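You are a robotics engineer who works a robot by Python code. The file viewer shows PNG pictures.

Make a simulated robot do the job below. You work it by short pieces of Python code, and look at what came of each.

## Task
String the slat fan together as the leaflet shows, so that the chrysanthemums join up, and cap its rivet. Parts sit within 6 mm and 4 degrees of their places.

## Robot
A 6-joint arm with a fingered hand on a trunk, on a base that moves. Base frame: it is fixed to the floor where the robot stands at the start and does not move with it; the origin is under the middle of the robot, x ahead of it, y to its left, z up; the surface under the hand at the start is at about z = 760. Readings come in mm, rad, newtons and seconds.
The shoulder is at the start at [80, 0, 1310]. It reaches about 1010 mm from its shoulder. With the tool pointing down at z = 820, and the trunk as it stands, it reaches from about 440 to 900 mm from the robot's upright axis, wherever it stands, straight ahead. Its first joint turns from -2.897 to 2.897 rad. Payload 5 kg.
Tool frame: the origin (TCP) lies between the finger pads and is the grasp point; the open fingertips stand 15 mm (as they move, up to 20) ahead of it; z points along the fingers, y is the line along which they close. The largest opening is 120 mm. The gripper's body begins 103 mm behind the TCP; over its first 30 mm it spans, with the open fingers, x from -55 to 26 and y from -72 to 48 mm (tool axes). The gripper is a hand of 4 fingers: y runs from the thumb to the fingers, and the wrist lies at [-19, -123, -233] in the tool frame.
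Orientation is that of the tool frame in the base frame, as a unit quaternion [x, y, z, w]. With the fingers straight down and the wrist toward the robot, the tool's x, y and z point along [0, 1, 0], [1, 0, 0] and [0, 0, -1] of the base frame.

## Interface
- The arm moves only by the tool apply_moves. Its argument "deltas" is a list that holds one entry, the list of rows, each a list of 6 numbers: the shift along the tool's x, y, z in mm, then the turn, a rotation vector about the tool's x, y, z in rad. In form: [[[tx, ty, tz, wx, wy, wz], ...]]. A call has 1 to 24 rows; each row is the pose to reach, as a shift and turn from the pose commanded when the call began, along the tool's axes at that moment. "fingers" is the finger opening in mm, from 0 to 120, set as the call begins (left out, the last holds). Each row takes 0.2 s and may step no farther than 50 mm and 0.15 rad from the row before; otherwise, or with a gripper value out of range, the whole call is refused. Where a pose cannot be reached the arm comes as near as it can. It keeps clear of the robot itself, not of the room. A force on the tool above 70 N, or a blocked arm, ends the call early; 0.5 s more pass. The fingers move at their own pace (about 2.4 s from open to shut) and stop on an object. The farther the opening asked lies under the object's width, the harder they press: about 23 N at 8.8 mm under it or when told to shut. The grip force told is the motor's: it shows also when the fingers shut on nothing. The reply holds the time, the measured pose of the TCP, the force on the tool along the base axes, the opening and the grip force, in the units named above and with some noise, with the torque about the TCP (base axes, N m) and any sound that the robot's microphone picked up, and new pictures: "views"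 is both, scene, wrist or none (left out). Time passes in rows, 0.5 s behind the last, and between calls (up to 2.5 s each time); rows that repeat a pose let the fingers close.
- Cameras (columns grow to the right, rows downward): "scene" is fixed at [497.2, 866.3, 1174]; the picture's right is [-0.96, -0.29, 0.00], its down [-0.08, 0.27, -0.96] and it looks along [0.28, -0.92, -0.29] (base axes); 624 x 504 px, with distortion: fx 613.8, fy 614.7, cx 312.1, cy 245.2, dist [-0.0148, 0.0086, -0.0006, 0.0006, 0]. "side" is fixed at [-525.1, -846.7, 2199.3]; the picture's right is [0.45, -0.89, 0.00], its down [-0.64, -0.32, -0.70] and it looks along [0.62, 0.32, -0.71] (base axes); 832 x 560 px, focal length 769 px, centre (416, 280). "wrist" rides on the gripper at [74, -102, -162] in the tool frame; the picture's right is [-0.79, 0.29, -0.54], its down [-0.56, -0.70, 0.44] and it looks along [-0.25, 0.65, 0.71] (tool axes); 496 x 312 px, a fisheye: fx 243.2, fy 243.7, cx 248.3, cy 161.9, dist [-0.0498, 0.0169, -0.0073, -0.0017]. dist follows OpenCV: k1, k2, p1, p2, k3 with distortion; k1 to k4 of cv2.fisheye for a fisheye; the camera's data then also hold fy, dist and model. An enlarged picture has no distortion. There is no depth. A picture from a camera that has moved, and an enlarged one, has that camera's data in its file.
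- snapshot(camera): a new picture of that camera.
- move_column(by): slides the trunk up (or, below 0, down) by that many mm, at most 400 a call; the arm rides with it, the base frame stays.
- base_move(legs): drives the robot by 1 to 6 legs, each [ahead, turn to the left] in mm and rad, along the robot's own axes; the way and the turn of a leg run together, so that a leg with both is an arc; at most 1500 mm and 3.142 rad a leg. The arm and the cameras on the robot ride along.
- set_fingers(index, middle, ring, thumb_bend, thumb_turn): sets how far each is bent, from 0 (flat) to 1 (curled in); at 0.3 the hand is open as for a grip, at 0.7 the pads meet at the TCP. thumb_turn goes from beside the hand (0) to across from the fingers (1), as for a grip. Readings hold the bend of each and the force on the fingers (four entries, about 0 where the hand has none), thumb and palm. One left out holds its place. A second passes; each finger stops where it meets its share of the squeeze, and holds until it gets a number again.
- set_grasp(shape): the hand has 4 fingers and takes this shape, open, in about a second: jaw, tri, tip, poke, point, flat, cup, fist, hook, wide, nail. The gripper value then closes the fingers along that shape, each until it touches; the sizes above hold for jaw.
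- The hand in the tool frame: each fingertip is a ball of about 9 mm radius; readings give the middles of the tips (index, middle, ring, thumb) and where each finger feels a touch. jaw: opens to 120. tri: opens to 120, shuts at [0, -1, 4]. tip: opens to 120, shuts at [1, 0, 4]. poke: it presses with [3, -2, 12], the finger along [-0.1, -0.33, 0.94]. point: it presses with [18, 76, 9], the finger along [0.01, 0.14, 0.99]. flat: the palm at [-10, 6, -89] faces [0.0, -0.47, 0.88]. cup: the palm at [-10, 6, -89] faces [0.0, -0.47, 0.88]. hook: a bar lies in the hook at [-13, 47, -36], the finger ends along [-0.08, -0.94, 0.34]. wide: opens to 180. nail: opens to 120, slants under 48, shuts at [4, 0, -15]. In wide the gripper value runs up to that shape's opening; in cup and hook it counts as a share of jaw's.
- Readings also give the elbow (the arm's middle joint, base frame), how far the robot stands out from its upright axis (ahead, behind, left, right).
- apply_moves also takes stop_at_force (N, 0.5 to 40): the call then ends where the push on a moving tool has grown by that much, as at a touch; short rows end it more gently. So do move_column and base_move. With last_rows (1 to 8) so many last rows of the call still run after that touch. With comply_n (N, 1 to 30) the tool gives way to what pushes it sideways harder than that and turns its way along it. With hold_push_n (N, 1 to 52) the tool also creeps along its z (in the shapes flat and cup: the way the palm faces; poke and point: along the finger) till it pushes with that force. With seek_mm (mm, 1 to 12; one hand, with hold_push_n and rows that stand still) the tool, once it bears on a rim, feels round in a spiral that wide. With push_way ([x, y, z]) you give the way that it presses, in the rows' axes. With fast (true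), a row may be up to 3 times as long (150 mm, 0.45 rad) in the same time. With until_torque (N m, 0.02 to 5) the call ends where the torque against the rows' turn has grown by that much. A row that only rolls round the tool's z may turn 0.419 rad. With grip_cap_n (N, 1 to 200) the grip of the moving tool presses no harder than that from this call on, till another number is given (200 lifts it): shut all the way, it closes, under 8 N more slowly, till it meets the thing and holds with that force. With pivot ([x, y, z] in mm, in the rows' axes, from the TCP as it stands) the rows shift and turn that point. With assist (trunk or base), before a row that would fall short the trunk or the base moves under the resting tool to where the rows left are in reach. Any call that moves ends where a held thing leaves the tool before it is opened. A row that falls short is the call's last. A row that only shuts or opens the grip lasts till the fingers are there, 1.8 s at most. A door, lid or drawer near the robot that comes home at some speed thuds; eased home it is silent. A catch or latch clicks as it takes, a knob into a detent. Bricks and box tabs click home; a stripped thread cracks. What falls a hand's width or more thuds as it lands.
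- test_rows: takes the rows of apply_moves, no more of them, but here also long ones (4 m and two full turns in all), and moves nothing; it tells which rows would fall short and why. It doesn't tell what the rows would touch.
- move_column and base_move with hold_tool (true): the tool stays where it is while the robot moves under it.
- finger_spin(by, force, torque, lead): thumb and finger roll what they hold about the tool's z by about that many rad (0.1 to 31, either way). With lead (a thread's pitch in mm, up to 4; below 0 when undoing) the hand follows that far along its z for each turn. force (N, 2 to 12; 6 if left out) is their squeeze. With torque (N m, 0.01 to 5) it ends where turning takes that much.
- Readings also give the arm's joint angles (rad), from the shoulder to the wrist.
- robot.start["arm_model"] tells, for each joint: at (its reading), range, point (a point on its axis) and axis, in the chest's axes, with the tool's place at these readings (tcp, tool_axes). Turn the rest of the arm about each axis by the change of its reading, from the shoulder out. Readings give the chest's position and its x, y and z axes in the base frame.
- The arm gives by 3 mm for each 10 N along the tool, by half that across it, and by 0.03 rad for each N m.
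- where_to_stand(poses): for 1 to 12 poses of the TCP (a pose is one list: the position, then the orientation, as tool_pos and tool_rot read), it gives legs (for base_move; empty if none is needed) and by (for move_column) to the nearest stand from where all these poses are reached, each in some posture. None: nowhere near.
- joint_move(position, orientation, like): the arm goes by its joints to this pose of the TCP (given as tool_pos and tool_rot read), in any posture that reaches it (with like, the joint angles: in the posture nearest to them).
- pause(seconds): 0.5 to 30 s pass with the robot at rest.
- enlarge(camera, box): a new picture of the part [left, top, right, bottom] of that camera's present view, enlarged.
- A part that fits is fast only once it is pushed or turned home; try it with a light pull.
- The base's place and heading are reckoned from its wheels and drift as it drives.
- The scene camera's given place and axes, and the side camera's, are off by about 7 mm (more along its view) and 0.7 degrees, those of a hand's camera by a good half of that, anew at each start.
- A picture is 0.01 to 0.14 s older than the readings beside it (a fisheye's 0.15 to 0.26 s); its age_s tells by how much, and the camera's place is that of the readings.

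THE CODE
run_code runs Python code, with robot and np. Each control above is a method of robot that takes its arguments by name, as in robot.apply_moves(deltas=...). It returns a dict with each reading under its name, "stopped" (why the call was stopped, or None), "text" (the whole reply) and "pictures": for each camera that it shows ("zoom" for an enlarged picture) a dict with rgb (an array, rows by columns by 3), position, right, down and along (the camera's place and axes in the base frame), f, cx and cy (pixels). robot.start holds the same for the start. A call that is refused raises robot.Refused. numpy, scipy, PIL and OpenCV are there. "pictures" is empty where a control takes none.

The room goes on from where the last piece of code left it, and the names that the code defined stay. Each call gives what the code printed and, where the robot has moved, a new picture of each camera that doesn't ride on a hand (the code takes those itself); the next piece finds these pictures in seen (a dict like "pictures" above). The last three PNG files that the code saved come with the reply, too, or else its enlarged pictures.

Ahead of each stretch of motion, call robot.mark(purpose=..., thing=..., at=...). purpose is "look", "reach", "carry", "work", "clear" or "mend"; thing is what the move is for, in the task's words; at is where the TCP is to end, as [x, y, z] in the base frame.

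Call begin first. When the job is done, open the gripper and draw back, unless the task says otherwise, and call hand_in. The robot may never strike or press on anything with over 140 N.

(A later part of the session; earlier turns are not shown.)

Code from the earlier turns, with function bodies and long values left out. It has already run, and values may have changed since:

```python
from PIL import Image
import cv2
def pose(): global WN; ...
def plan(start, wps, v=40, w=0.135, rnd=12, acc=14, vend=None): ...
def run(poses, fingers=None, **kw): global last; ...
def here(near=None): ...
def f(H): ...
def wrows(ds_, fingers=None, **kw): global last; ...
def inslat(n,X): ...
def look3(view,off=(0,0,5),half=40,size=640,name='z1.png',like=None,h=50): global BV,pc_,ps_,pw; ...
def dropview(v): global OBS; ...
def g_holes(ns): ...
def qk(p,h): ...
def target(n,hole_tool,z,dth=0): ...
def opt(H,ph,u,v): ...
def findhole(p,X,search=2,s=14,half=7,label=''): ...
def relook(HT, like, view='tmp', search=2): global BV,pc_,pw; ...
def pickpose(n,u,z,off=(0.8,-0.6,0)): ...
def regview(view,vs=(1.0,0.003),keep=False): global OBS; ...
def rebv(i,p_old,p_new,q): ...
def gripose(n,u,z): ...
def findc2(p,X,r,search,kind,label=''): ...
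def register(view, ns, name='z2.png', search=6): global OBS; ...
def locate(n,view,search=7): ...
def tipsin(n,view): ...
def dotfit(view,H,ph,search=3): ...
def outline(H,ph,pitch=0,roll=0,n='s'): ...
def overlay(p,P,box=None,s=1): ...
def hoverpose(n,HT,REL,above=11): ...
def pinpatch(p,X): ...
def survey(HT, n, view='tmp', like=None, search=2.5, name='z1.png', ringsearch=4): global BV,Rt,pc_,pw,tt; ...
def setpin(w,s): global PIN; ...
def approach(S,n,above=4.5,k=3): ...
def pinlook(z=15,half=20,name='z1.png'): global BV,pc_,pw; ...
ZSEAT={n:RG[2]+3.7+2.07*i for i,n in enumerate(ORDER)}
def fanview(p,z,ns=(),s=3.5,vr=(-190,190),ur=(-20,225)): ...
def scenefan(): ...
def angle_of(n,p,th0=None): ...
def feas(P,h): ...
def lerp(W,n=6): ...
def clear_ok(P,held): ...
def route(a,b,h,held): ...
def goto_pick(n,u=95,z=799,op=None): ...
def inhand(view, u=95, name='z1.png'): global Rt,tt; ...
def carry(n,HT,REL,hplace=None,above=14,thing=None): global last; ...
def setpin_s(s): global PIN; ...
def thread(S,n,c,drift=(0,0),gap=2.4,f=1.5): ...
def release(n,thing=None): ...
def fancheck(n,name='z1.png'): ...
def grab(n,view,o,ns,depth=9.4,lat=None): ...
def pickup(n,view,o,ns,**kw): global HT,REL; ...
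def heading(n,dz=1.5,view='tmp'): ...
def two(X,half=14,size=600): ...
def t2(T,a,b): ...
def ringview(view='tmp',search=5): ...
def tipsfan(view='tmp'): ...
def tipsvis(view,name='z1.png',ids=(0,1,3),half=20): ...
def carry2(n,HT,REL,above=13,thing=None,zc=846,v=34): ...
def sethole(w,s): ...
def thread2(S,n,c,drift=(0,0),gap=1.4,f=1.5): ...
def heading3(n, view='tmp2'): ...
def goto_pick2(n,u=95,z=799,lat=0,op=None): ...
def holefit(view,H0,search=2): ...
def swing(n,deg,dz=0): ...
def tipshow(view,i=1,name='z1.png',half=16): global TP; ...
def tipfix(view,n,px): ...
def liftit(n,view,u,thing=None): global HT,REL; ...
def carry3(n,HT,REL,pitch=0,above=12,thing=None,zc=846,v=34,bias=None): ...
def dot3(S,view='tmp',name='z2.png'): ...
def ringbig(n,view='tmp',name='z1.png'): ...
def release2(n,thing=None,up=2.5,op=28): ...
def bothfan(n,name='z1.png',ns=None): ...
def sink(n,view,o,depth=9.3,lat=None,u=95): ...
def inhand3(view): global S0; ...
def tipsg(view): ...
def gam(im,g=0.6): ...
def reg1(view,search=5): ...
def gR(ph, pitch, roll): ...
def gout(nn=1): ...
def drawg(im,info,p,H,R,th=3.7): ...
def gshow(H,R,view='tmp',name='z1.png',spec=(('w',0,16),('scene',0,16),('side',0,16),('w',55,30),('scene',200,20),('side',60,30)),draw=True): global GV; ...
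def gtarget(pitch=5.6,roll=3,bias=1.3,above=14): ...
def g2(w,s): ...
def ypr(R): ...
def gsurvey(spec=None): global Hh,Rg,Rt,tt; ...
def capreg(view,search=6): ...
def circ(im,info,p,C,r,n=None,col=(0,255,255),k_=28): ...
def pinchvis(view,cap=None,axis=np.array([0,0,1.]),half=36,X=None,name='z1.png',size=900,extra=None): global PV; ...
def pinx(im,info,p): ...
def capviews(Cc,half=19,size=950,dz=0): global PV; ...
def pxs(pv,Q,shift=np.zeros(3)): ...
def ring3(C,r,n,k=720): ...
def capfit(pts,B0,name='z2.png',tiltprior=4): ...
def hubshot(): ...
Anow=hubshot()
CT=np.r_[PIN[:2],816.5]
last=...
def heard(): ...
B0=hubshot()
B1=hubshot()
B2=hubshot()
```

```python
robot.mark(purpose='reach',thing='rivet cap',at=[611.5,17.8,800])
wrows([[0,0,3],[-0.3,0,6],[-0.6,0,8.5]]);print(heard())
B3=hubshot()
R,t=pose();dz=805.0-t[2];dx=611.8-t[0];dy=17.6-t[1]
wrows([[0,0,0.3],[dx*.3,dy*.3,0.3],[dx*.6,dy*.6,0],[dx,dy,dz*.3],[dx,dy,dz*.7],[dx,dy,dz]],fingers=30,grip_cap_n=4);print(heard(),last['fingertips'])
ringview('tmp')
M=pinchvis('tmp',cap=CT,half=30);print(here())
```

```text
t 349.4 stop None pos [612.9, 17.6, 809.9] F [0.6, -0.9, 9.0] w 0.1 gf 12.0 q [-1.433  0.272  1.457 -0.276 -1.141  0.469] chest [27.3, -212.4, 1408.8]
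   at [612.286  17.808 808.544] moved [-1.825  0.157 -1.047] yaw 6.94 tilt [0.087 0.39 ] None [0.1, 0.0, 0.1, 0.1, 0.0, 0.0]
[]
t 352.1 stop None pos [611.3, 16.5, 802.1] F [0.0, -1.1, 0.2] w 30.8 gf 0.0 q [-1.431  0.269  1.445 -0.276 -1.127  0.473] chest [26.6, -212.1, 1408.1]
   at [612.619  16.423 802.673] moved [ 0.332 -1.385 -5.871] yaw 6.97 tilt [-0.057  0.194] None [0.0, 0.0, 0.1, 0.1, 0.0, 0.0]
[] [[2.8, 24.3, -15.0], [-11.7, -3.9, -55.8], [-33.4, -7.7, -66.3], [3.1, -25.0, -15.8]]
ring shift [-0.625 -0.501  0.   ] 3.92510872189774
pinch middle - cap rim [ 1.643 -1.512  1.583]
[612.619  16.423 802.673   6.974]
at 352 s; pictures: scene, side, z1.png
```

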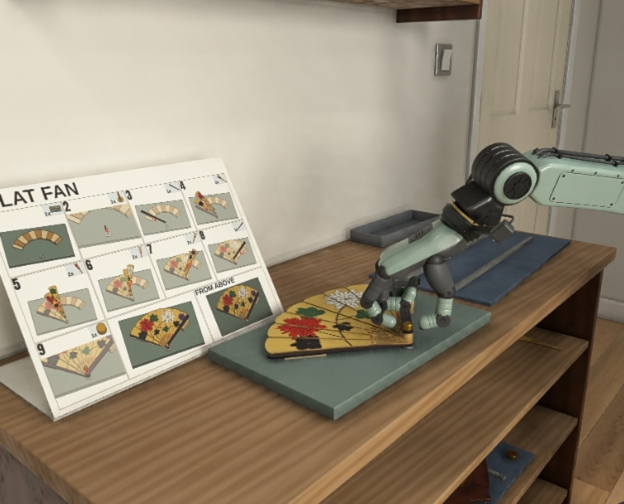

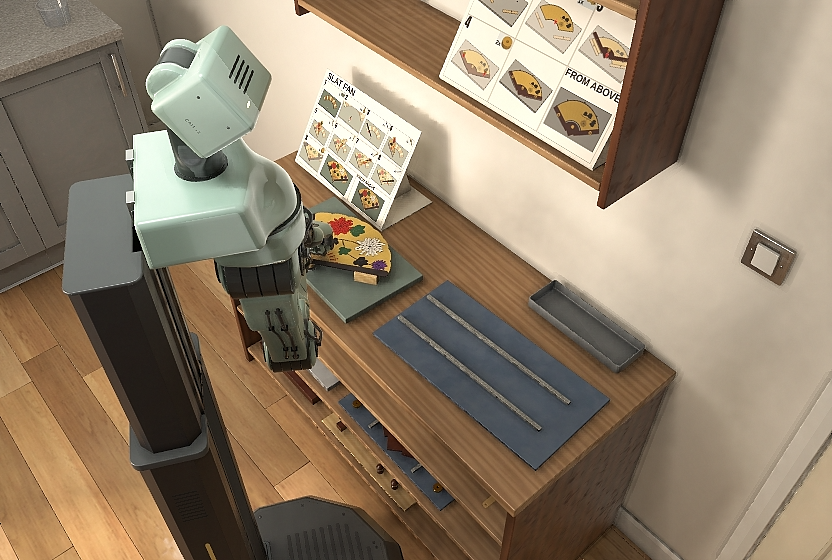

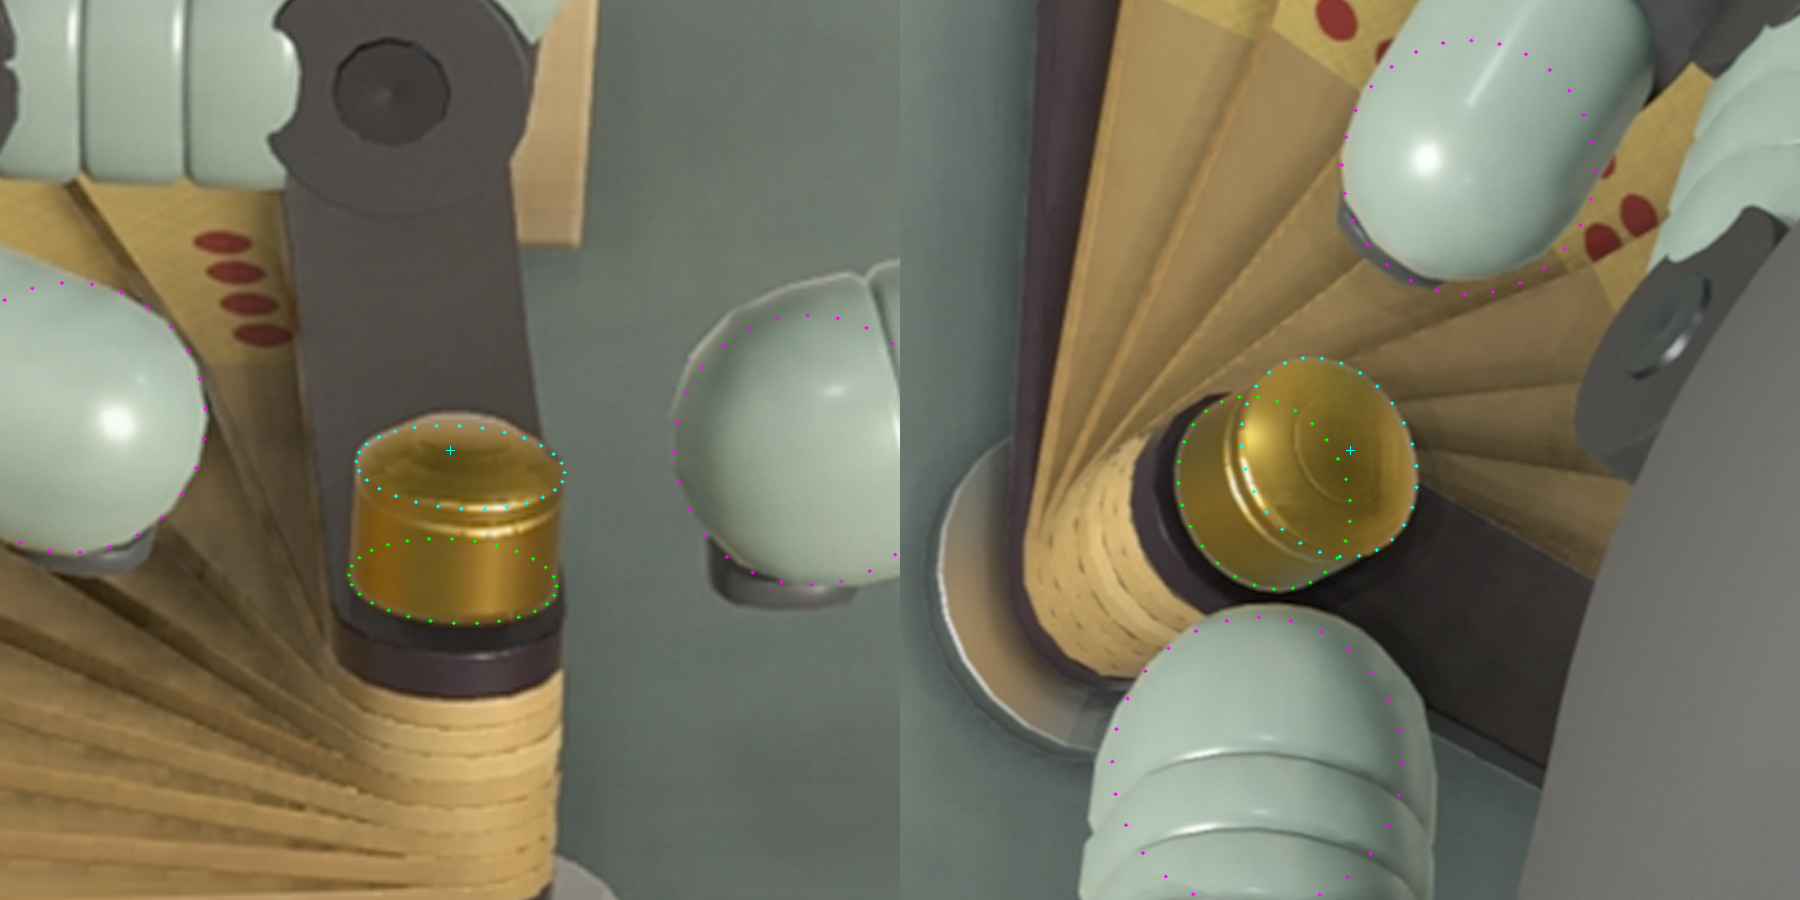

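```python
wrows([[-0.6,0.7,-1.6],[-1.0,1.3,-3.0],[-1.0,1.3,-3.0],[-1.0,1.3,-3.0]],fingers=0,grip_cap_n=4);print(heard(),last['fingertips'])
if last['gripper_force']<2.5:
    wrows([[0,0,0]],fingers=0);print(heard(),last['fingertips'])
ringview('tmp')
M=pinchvis('tmp',cap=CT,half=26);print(here())
C0=hubshot()
```

```text
t 353.3 stop None pos [612.6, 19.3, 799.5] F [0.1, 0.7, 0.4] w 9.5 gf 0.0 q [-1.436  0.269  1.436 -0.281 -1.119  0.482] chest [26.8, -212.0, 1408.1]
   at [610.694  19.318 799.421] moved [-1.925  2.894 -3.252] yaw 6.93 tilt [-0.048  0.258] [0.25, 0.24, 0.38] [0.1, 0.0, 0.0, 0.0, 0.0, 0.0]
[] [[4.8, 12.2, -14.1], [-11.7, -3.9, -55.8], [-33.4, -7.7, -66.3], [2.8, -17.3, -15.5]]
t 354.4 stop None pos [612.1, 19.3, 799.1] F [-0.4, 0.5, -0.1] w 6.4 gf 4.2 q [-1.436  0.267  1.436 -0.281 -1.119  0.482] chest [26.7, -212.0, 1408.1]
   at [610.522  19.297 799.047] moved [ 0.267  0.048 -0.603] yaw 6.94 tilt [-0.043  0.243] [-0.15, 0.02, -0.13] [1.8, 0.0, 0.0, 0.1, 1.8, 0.1]
[] [[4.6, 10.9, -14.7], [-11.6, -4.1, -62.7], [-32.7, -7.0, -72.5], [3.5, -12.5, -16.5]]
ring shift [-0.287 -0.899  0.   ] 4.075571104130721
pinch middle - cap rim [-0.698  1.988 -1.835]
[610.522  19.297 799.047   6.939]
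at 354 s; pictures: scene, side, z1.png
```

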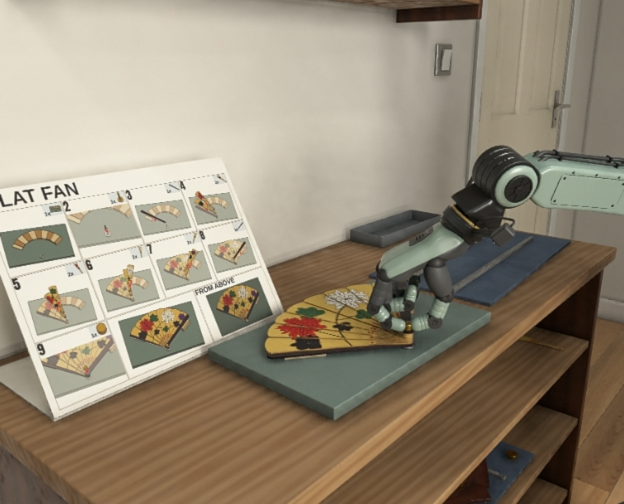

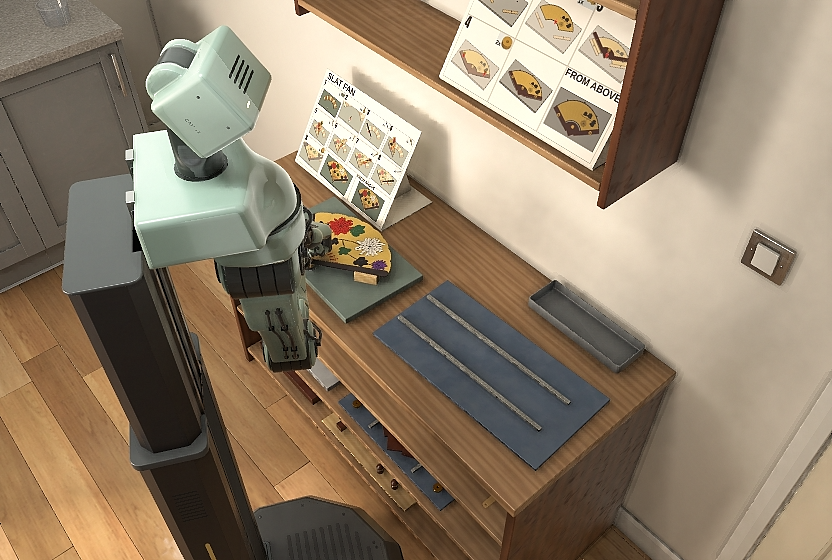

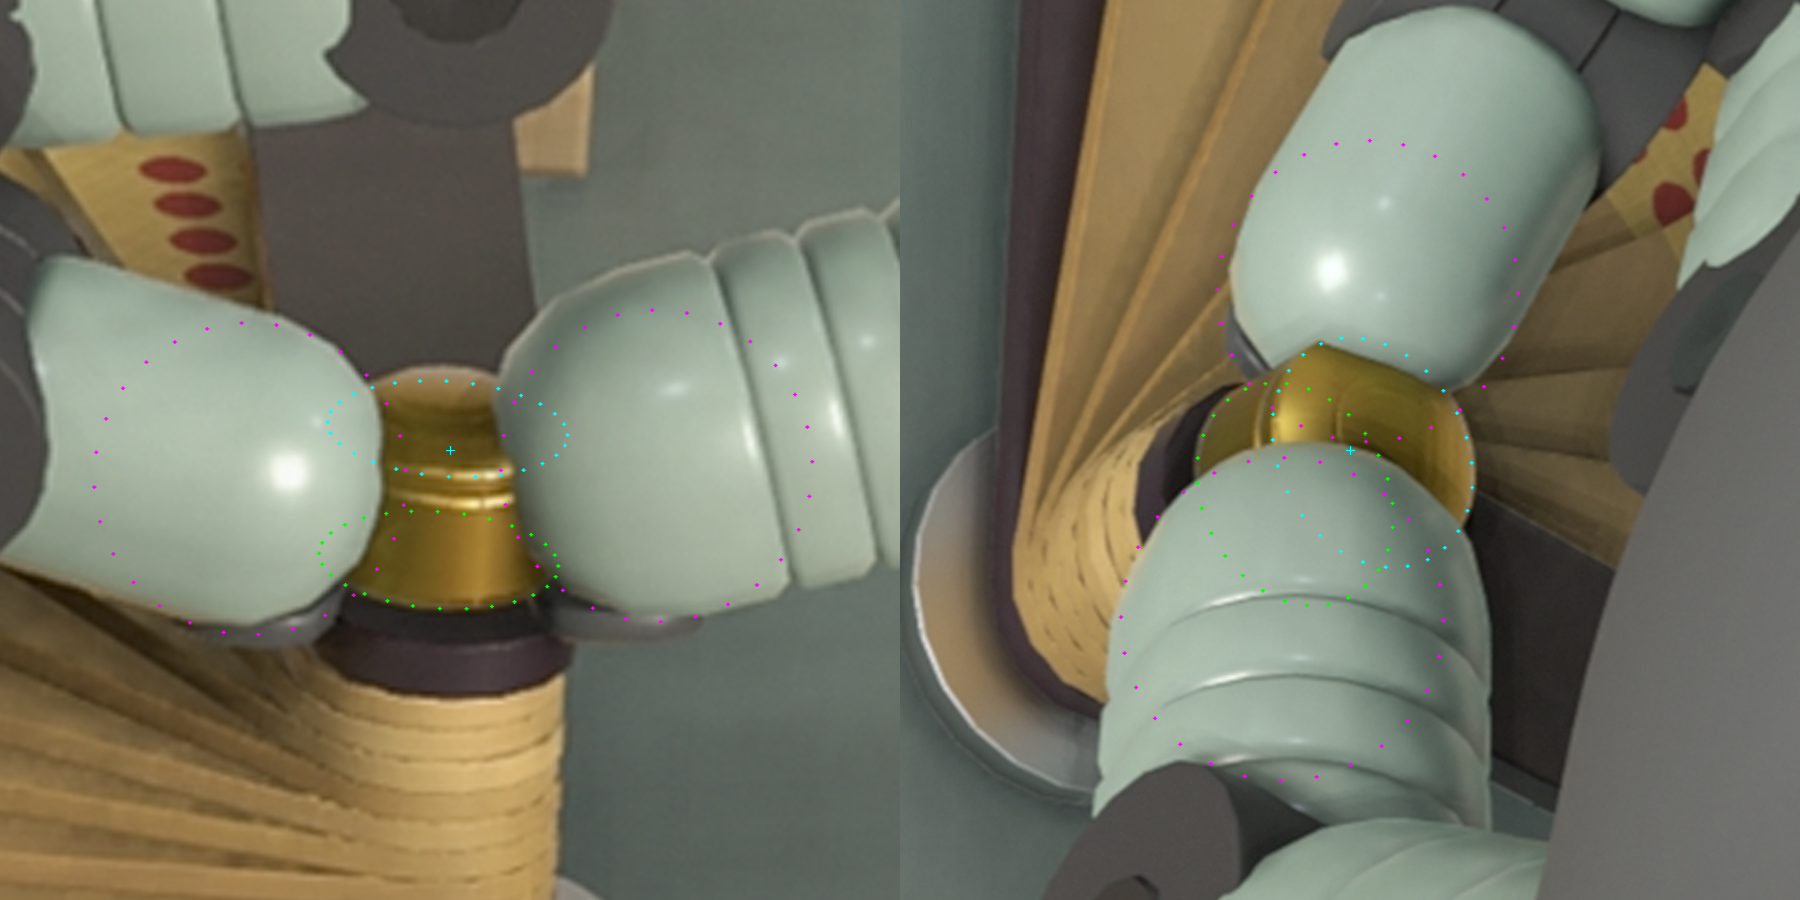

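```python
robot.mark(purpose='work',thing='rivet cap',at=[611,19,802])
wrows([[0,0,0.7],[0,0,1.4],[0,0,2.1],[0,0,2.8],[0,0,3.5]],stop_at_force=1.5);print(heard(),last['fingertips'])
C1=hubshot()
Image.fromarray(np.hstack([cv2.resize(np.asarray(i),(650,650),interpolation=cv2.INTER_AREA) for i in [Anow,C0,C1]])).save('z1.png')
print(last['text'][:500])
```

```text
t 355.6 stop stopped in row 3: the force on the tool changed by as much as was asked; the commanded pose now lies on the row's line, as far along as the tool got pos [612.2, 19.6, 799.2] F [-0.6, -1.1, 0.5] w 5.8 gf 3.9 q [-1.436  0.269  1.436 -0.281 -1.119  0.482] chest [26.7, -212.0, 1408.1]
   at [610.549  19.504 799.263] moved [0.028 0.208 0.216] yaw 6.94 tilt [-0.033  0.245] None [2.2, 0.0, 0.0, 0.0, 2.4, 0.0]
[] [[4.6, 10.9, -14.7], [-12.0, -4.2, -65.1], [-32.6, -5.7, -73.7], [3.5, -12.5, -16.5]]
time: 355.6
tool_pos: [612.2, 19.6, 799.2]
tool_rot: [0.662, 0.749, 0.001, -0.003]
wrist_force: [-0.6, -1.1, 0.5]
wrist_torque: [-0.01, 0.02, 0.0]
gripper_width: 5.8
gripper_force: 3.9
shape: nail
bend: [0.75, 0.98, 1.0, 0.48, 1.0]
finger forces: [2.2, 0.0, 0.0, 0.0, 2.4, 0.0]
fingertips: [[4.6, 10.9, -14.7], [-12.0, -4.2, -65.1], [-32.6, -5.7, -73.7], [3.5, -12.5, -16.5]]
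touch: [[3.2, 5.9, -14.2], -, -, [2.4, -8.2, -16.9]]
joint angles: [-1.436, 0.269, 0.0, 1.436, -0.281, -1.119, 0.482]
elbow:
at 356 s; pictures: scene, side, z1.png
```

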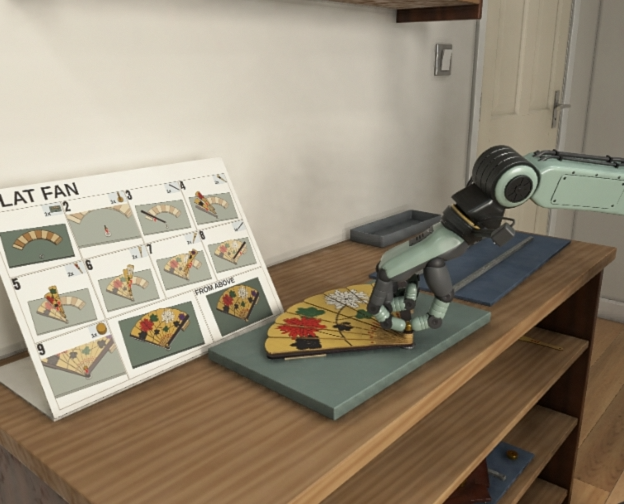

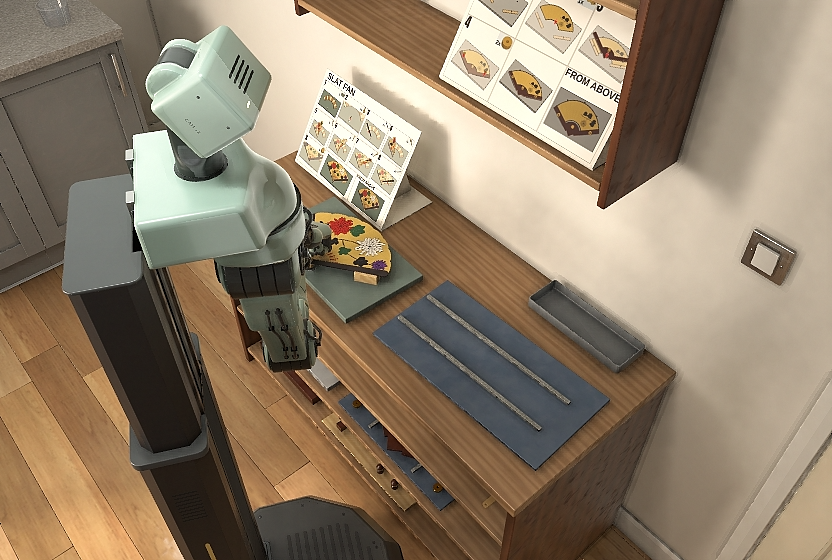

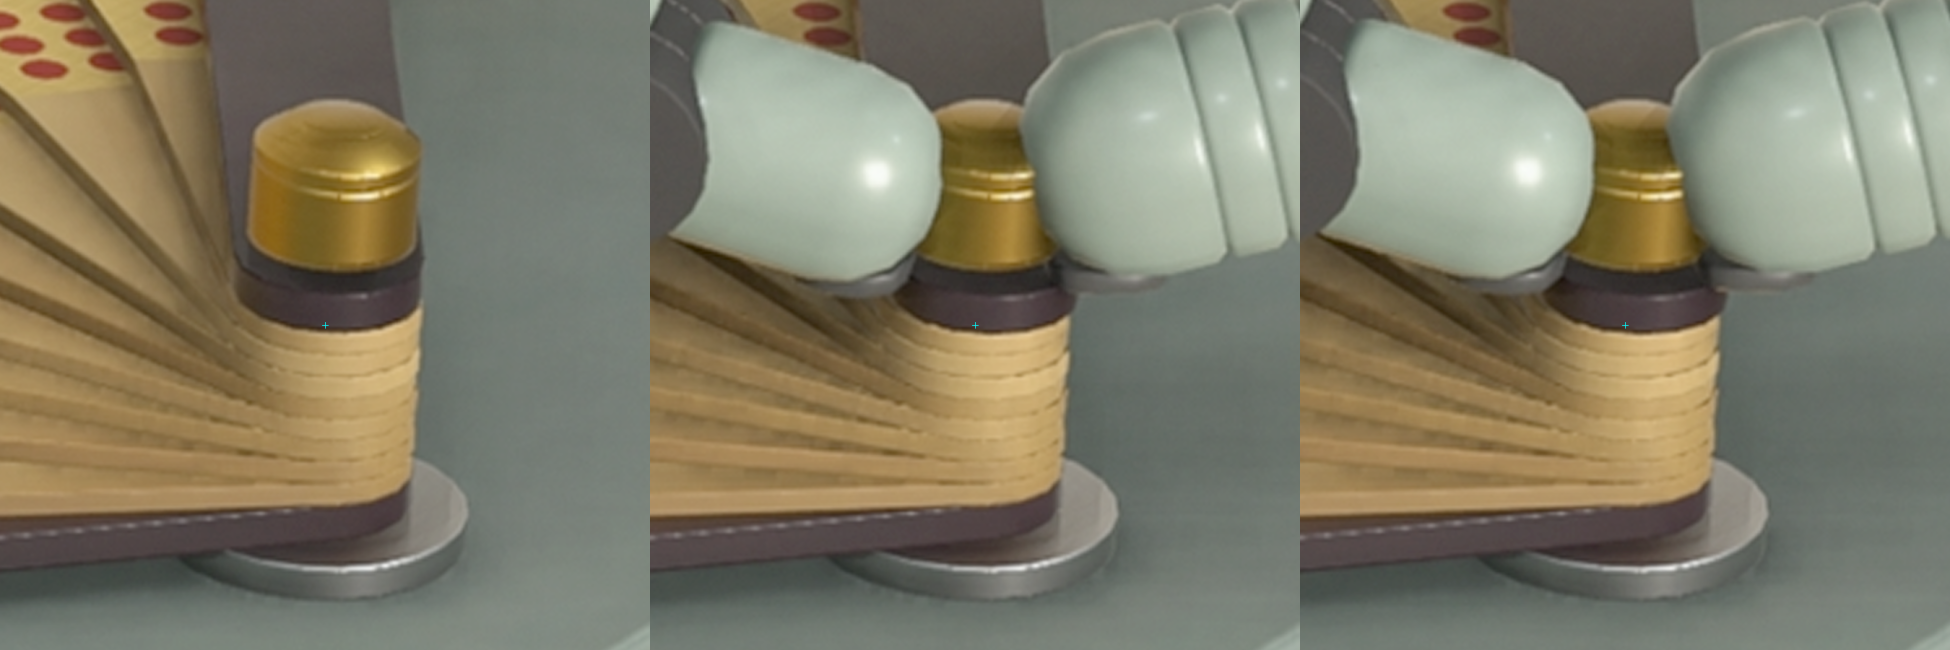

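```python
wrows([[0,0,0.8],[0,0,1.6],[0,0,2.4],[0,0,2.6],[0,0,2.6],[0,0,2.6]],stop_at_force=3);print(heard(),last['fingertips'])
C2=hubshot()
Image.fromarray(np.hstack([cv2.resize(np.asarray(i),(650,650),interpolation=cv2.INTER_AREA) for i in [Anow,C1,C2]])).save('z1.png')
print(last['text'][:650])
```

```text
t 357.0 stop stopped in row 4: the force on the tool changed by as much as was asked; the commanded pose now lies on the row's line, as far along as the tool got pos [612.2, 19.7, 799.3] F [-1.3, -0.5, -0.2] w 5.7 gf 4.3 q [-1.436  0.269  1.435 -0.281 -1.119  0.482] chest [26.7, -212.0, 1408.1]
   at [610.669  19.718 799.372] moved [0.12  0.214 0.108] yaw 6.94 tilt [-0.025  0.252] None [2.3, 0.1, 0.1, 0.0, 2.5, 0.0]
[] [[4.6, 10.9, -14.7], [-12.0, -4.2, -65.1], [-32.6, -5.7, -73.7], [3.5, -12.5, -16.5]]
time: 357.0
tool_pos: [612.2, 19.7, 799.3]
tool_rot: [0.662, 0.749, 0.001, -0.003]
wrist_force: [-1.3, -0.5, -0.2]
wrist_torque: [-0.01, 0.01, 0.0]
gripper_width: 5.7
gripper_force: 4.3
shape: nail
bend: [0.75, 0.98, 1.0, 0.48, 1.0]
finger forces: [2.3, 0.1, 0.1, 0.0, 2.5, 0.0]
fingertips: [[4.6, 10.9, -14.7], [-12.0, -4.2, -65.1], [-32.6, -5.7, -73.7], [3.5, -12.5, -16.5]]
touch: [[2.9, 5.8, -12.8], -, -, [3.4, -8.5, -17.0]]
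joint angles: [-1.436, 0.269, 0.0, 1.435, -0.281, -1.119, 0.482]
elbow: [199.9, -198.8, 1027.1]
joints allow a turn about the tool's z of: [1.571, -1.92]
trunk travel left (down, up): [-687.0, 153.0]
robot x, y, heading:
at 357 s; pictures: scene, side, z1.png
```

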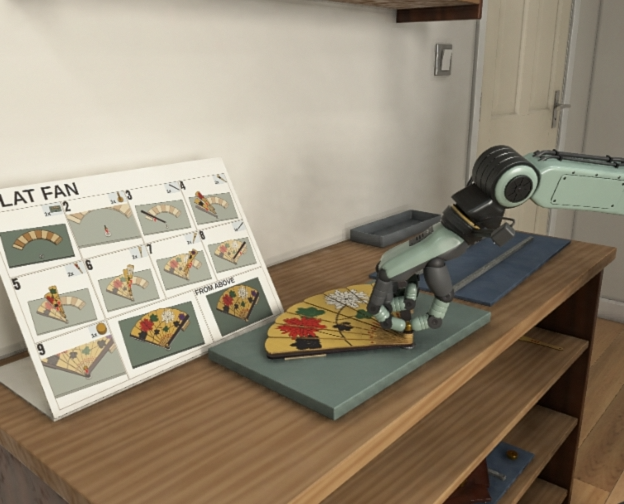

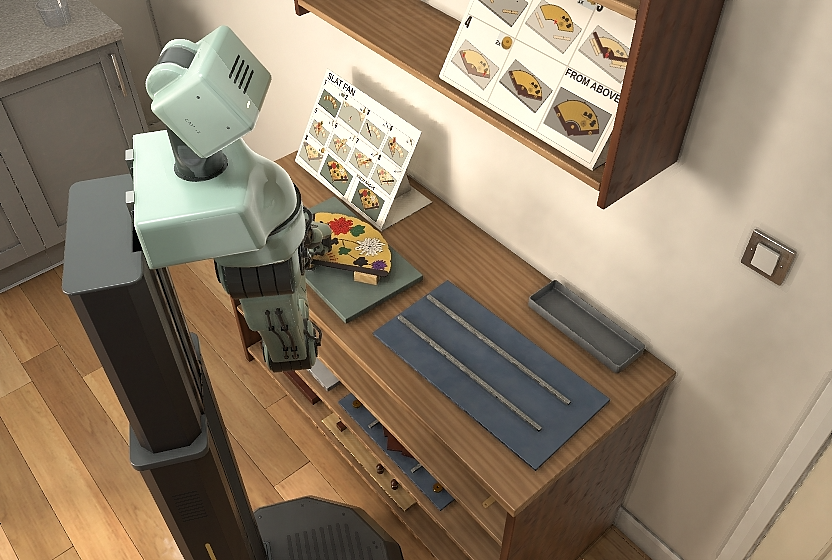

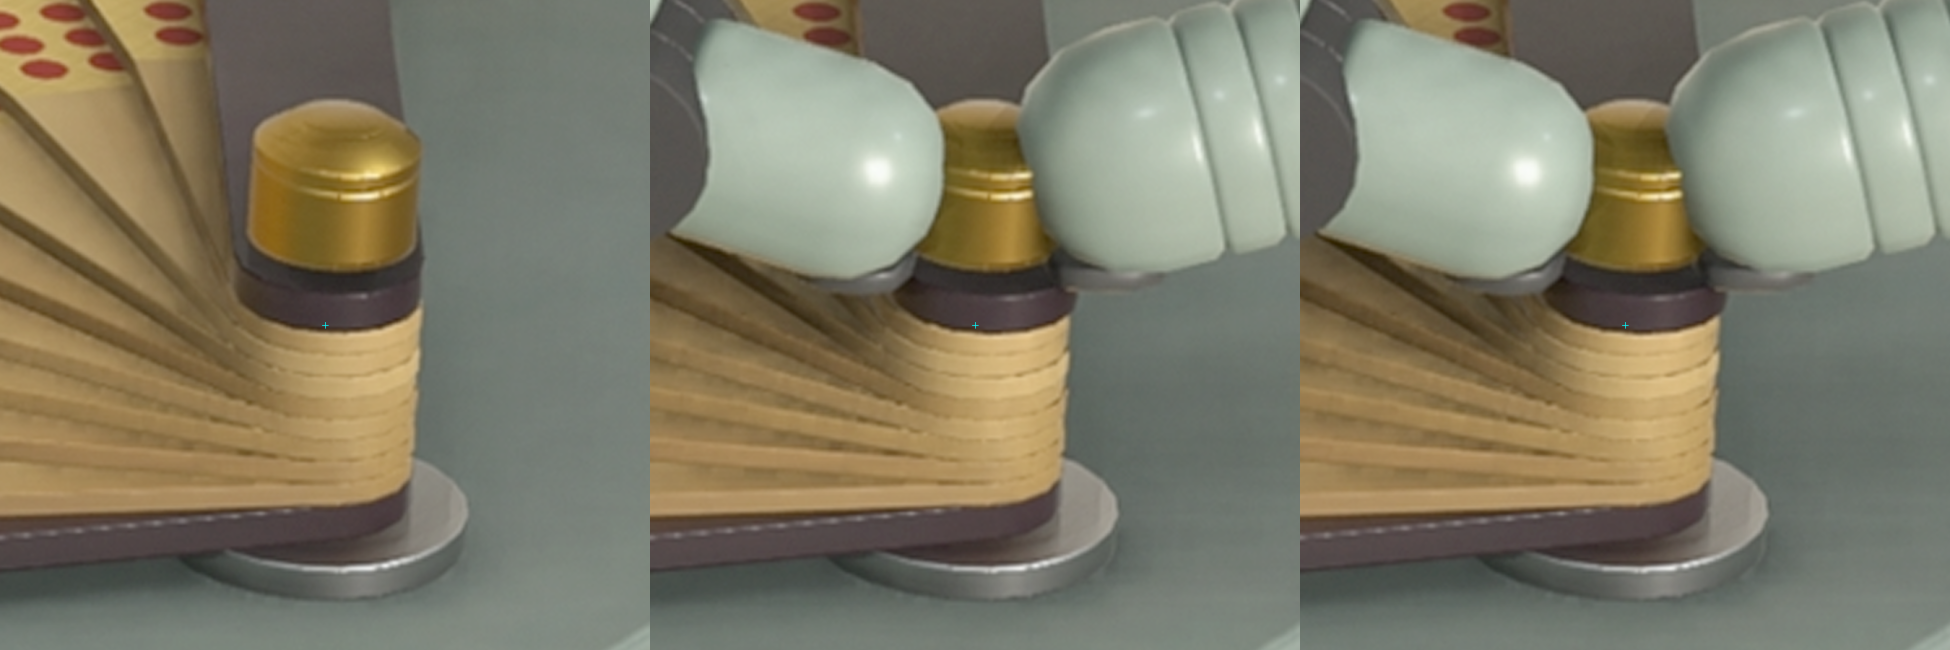

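```python
robot.mark(purpose='clear',thing='rivet cap',at=[565,-170,915])
wrows([[0,0,0],[0,0,0.5],[0,0,4],[0,0,13],[0,-1,27]],fingers=32,grip_cap_n=200);print(heard())
h0=here()
ps=plan(h0,[(606,-10,865,7),(565,-170,915,7)],v=38,rnd=12,acc=12)
run(ps,fingers=90);print(heard())
D0=hubshot()
Image.fromarray(np.hstack([cv2.resize(np.asarray(i),(800,800),interpolation=cv2.INTER_AREA) for i in [Anow,D0]])).save('z1.png')
```

```text
t 359.5 stop None pos [608.2, 18.2, 825.1] F [0.7, 0.1, 0.2] w 32.3 gf 0.0 q [-1.436  0.269  1.513 -0.271 -1.194  0.459] chest [26.4, -212.2, 1408.1]
   at [609.215  17.443 827.138] moved [-1.454 -2.276 27.766] yaw 6.94 tilt [-0.045  0.153] None [0.1, 0.1, 0.0, 0.0, 0.1, 0.0]
[]
t 361.8 stop None pos [565.7, -170.2, 915.1] F [1.0, 0.5, -0.9] w 89.9 gf 0.0 q [-1.066  0.068  2.049 -0.038 -1.477  0.052] chest [26.5, -212.1, 1408.1]
   at [ 567.642 -169.494  915.006] yaw 6.92 tilt [-0.136 -0.167]
[]
at 362 s; pictures: scene, side, z1.png
```

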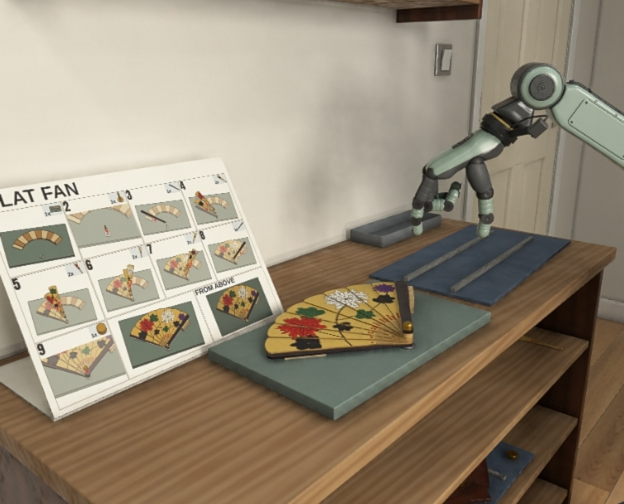

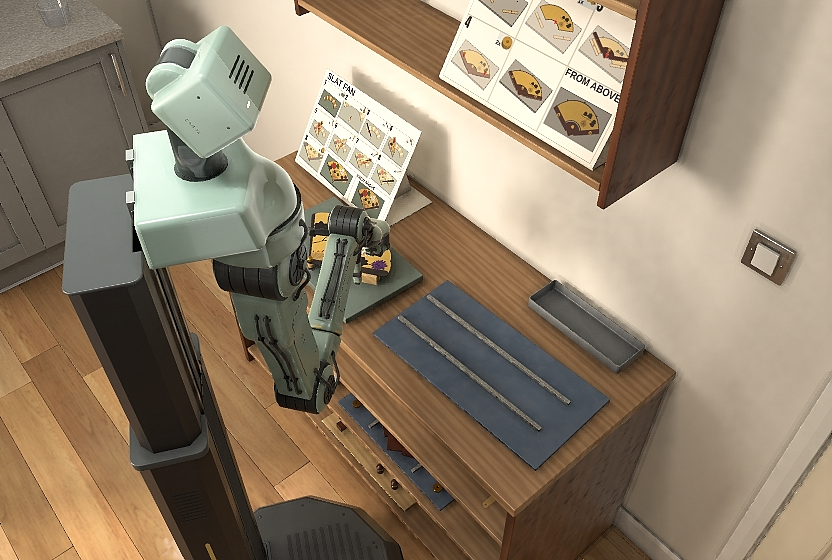

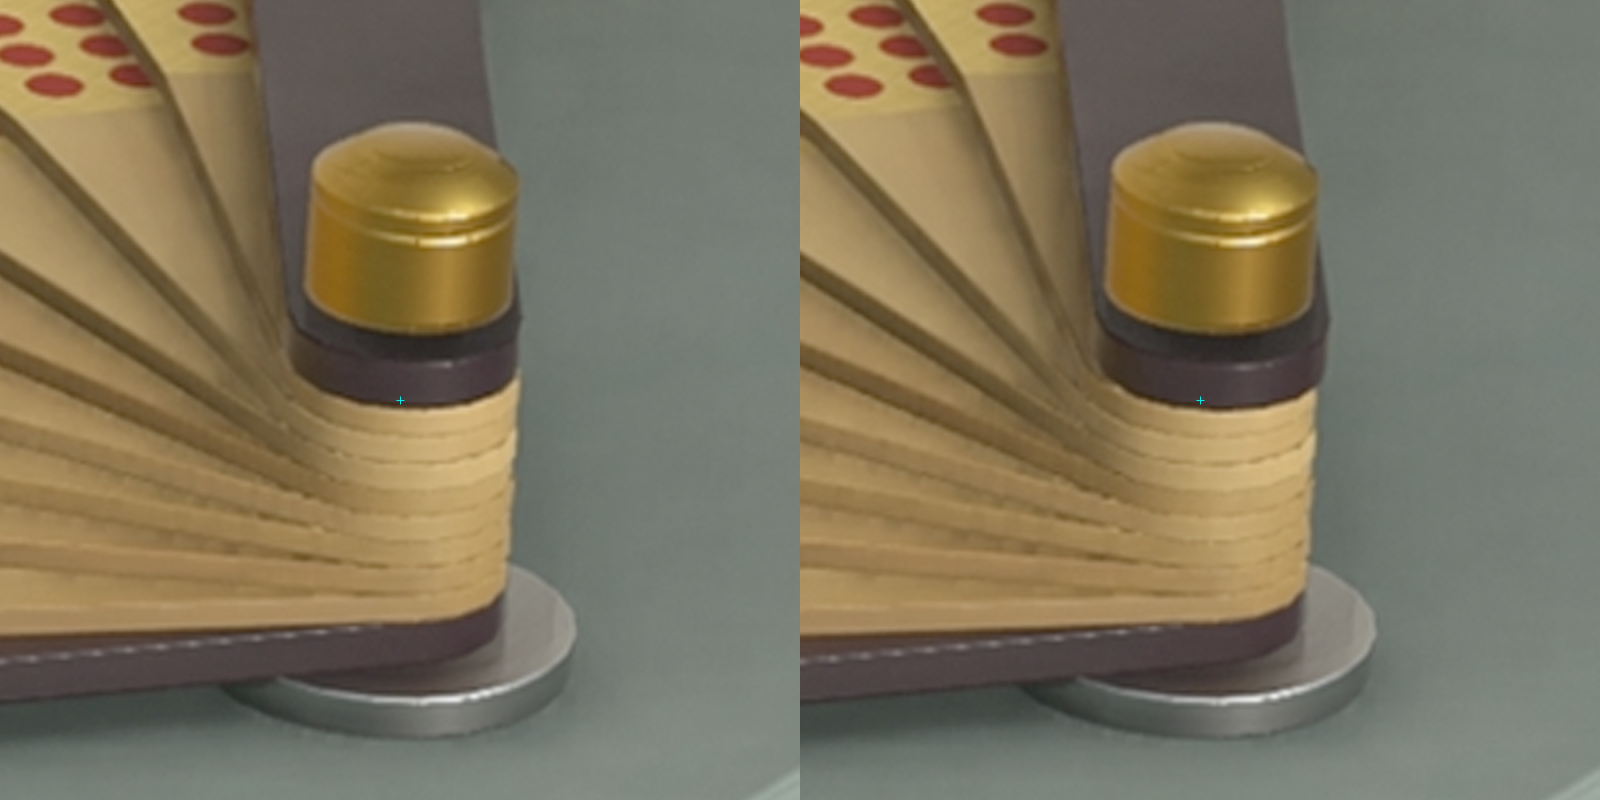

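```python
PFin=scenefan()
im1=fanview(PFin,ZSEAT['g2'],['g2'],3.0)
im2=fanview(PFin,ZSEAT['s4'],['s4'],3.0)
Image.fromarray(np.vstack([im1,im2])).save('z1.png')
```

```text
at 362 s; pictures: z1.png
```

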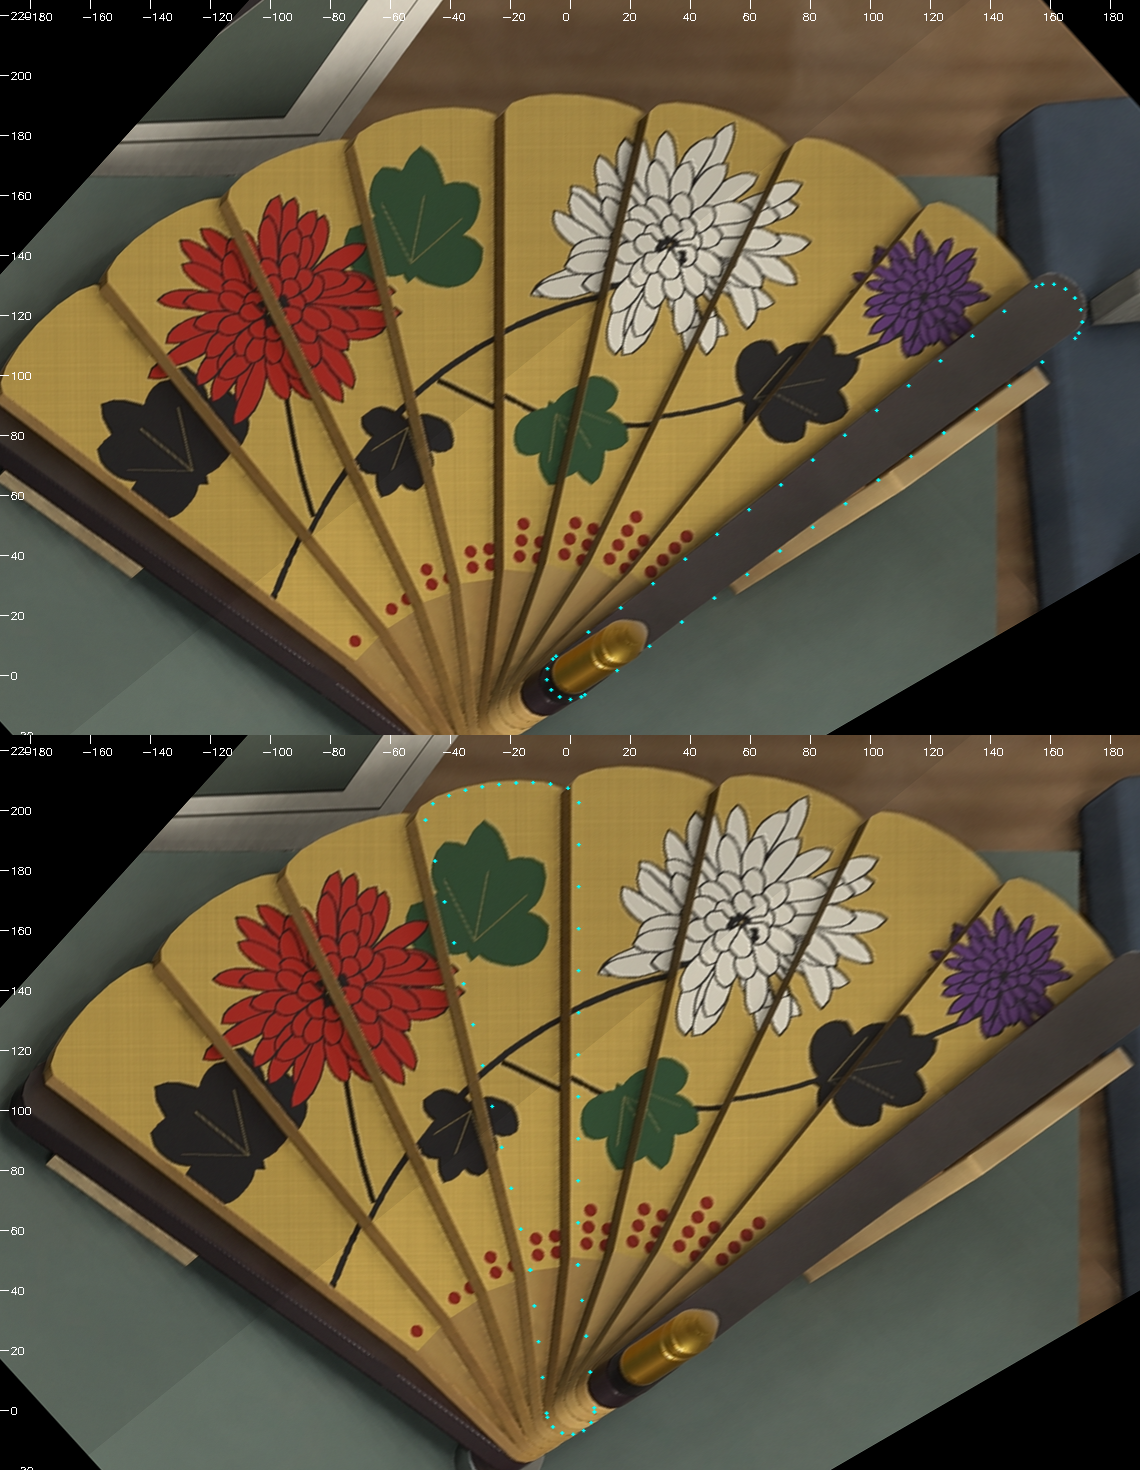

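Request:
hand_in()

```text
Handed in.
```

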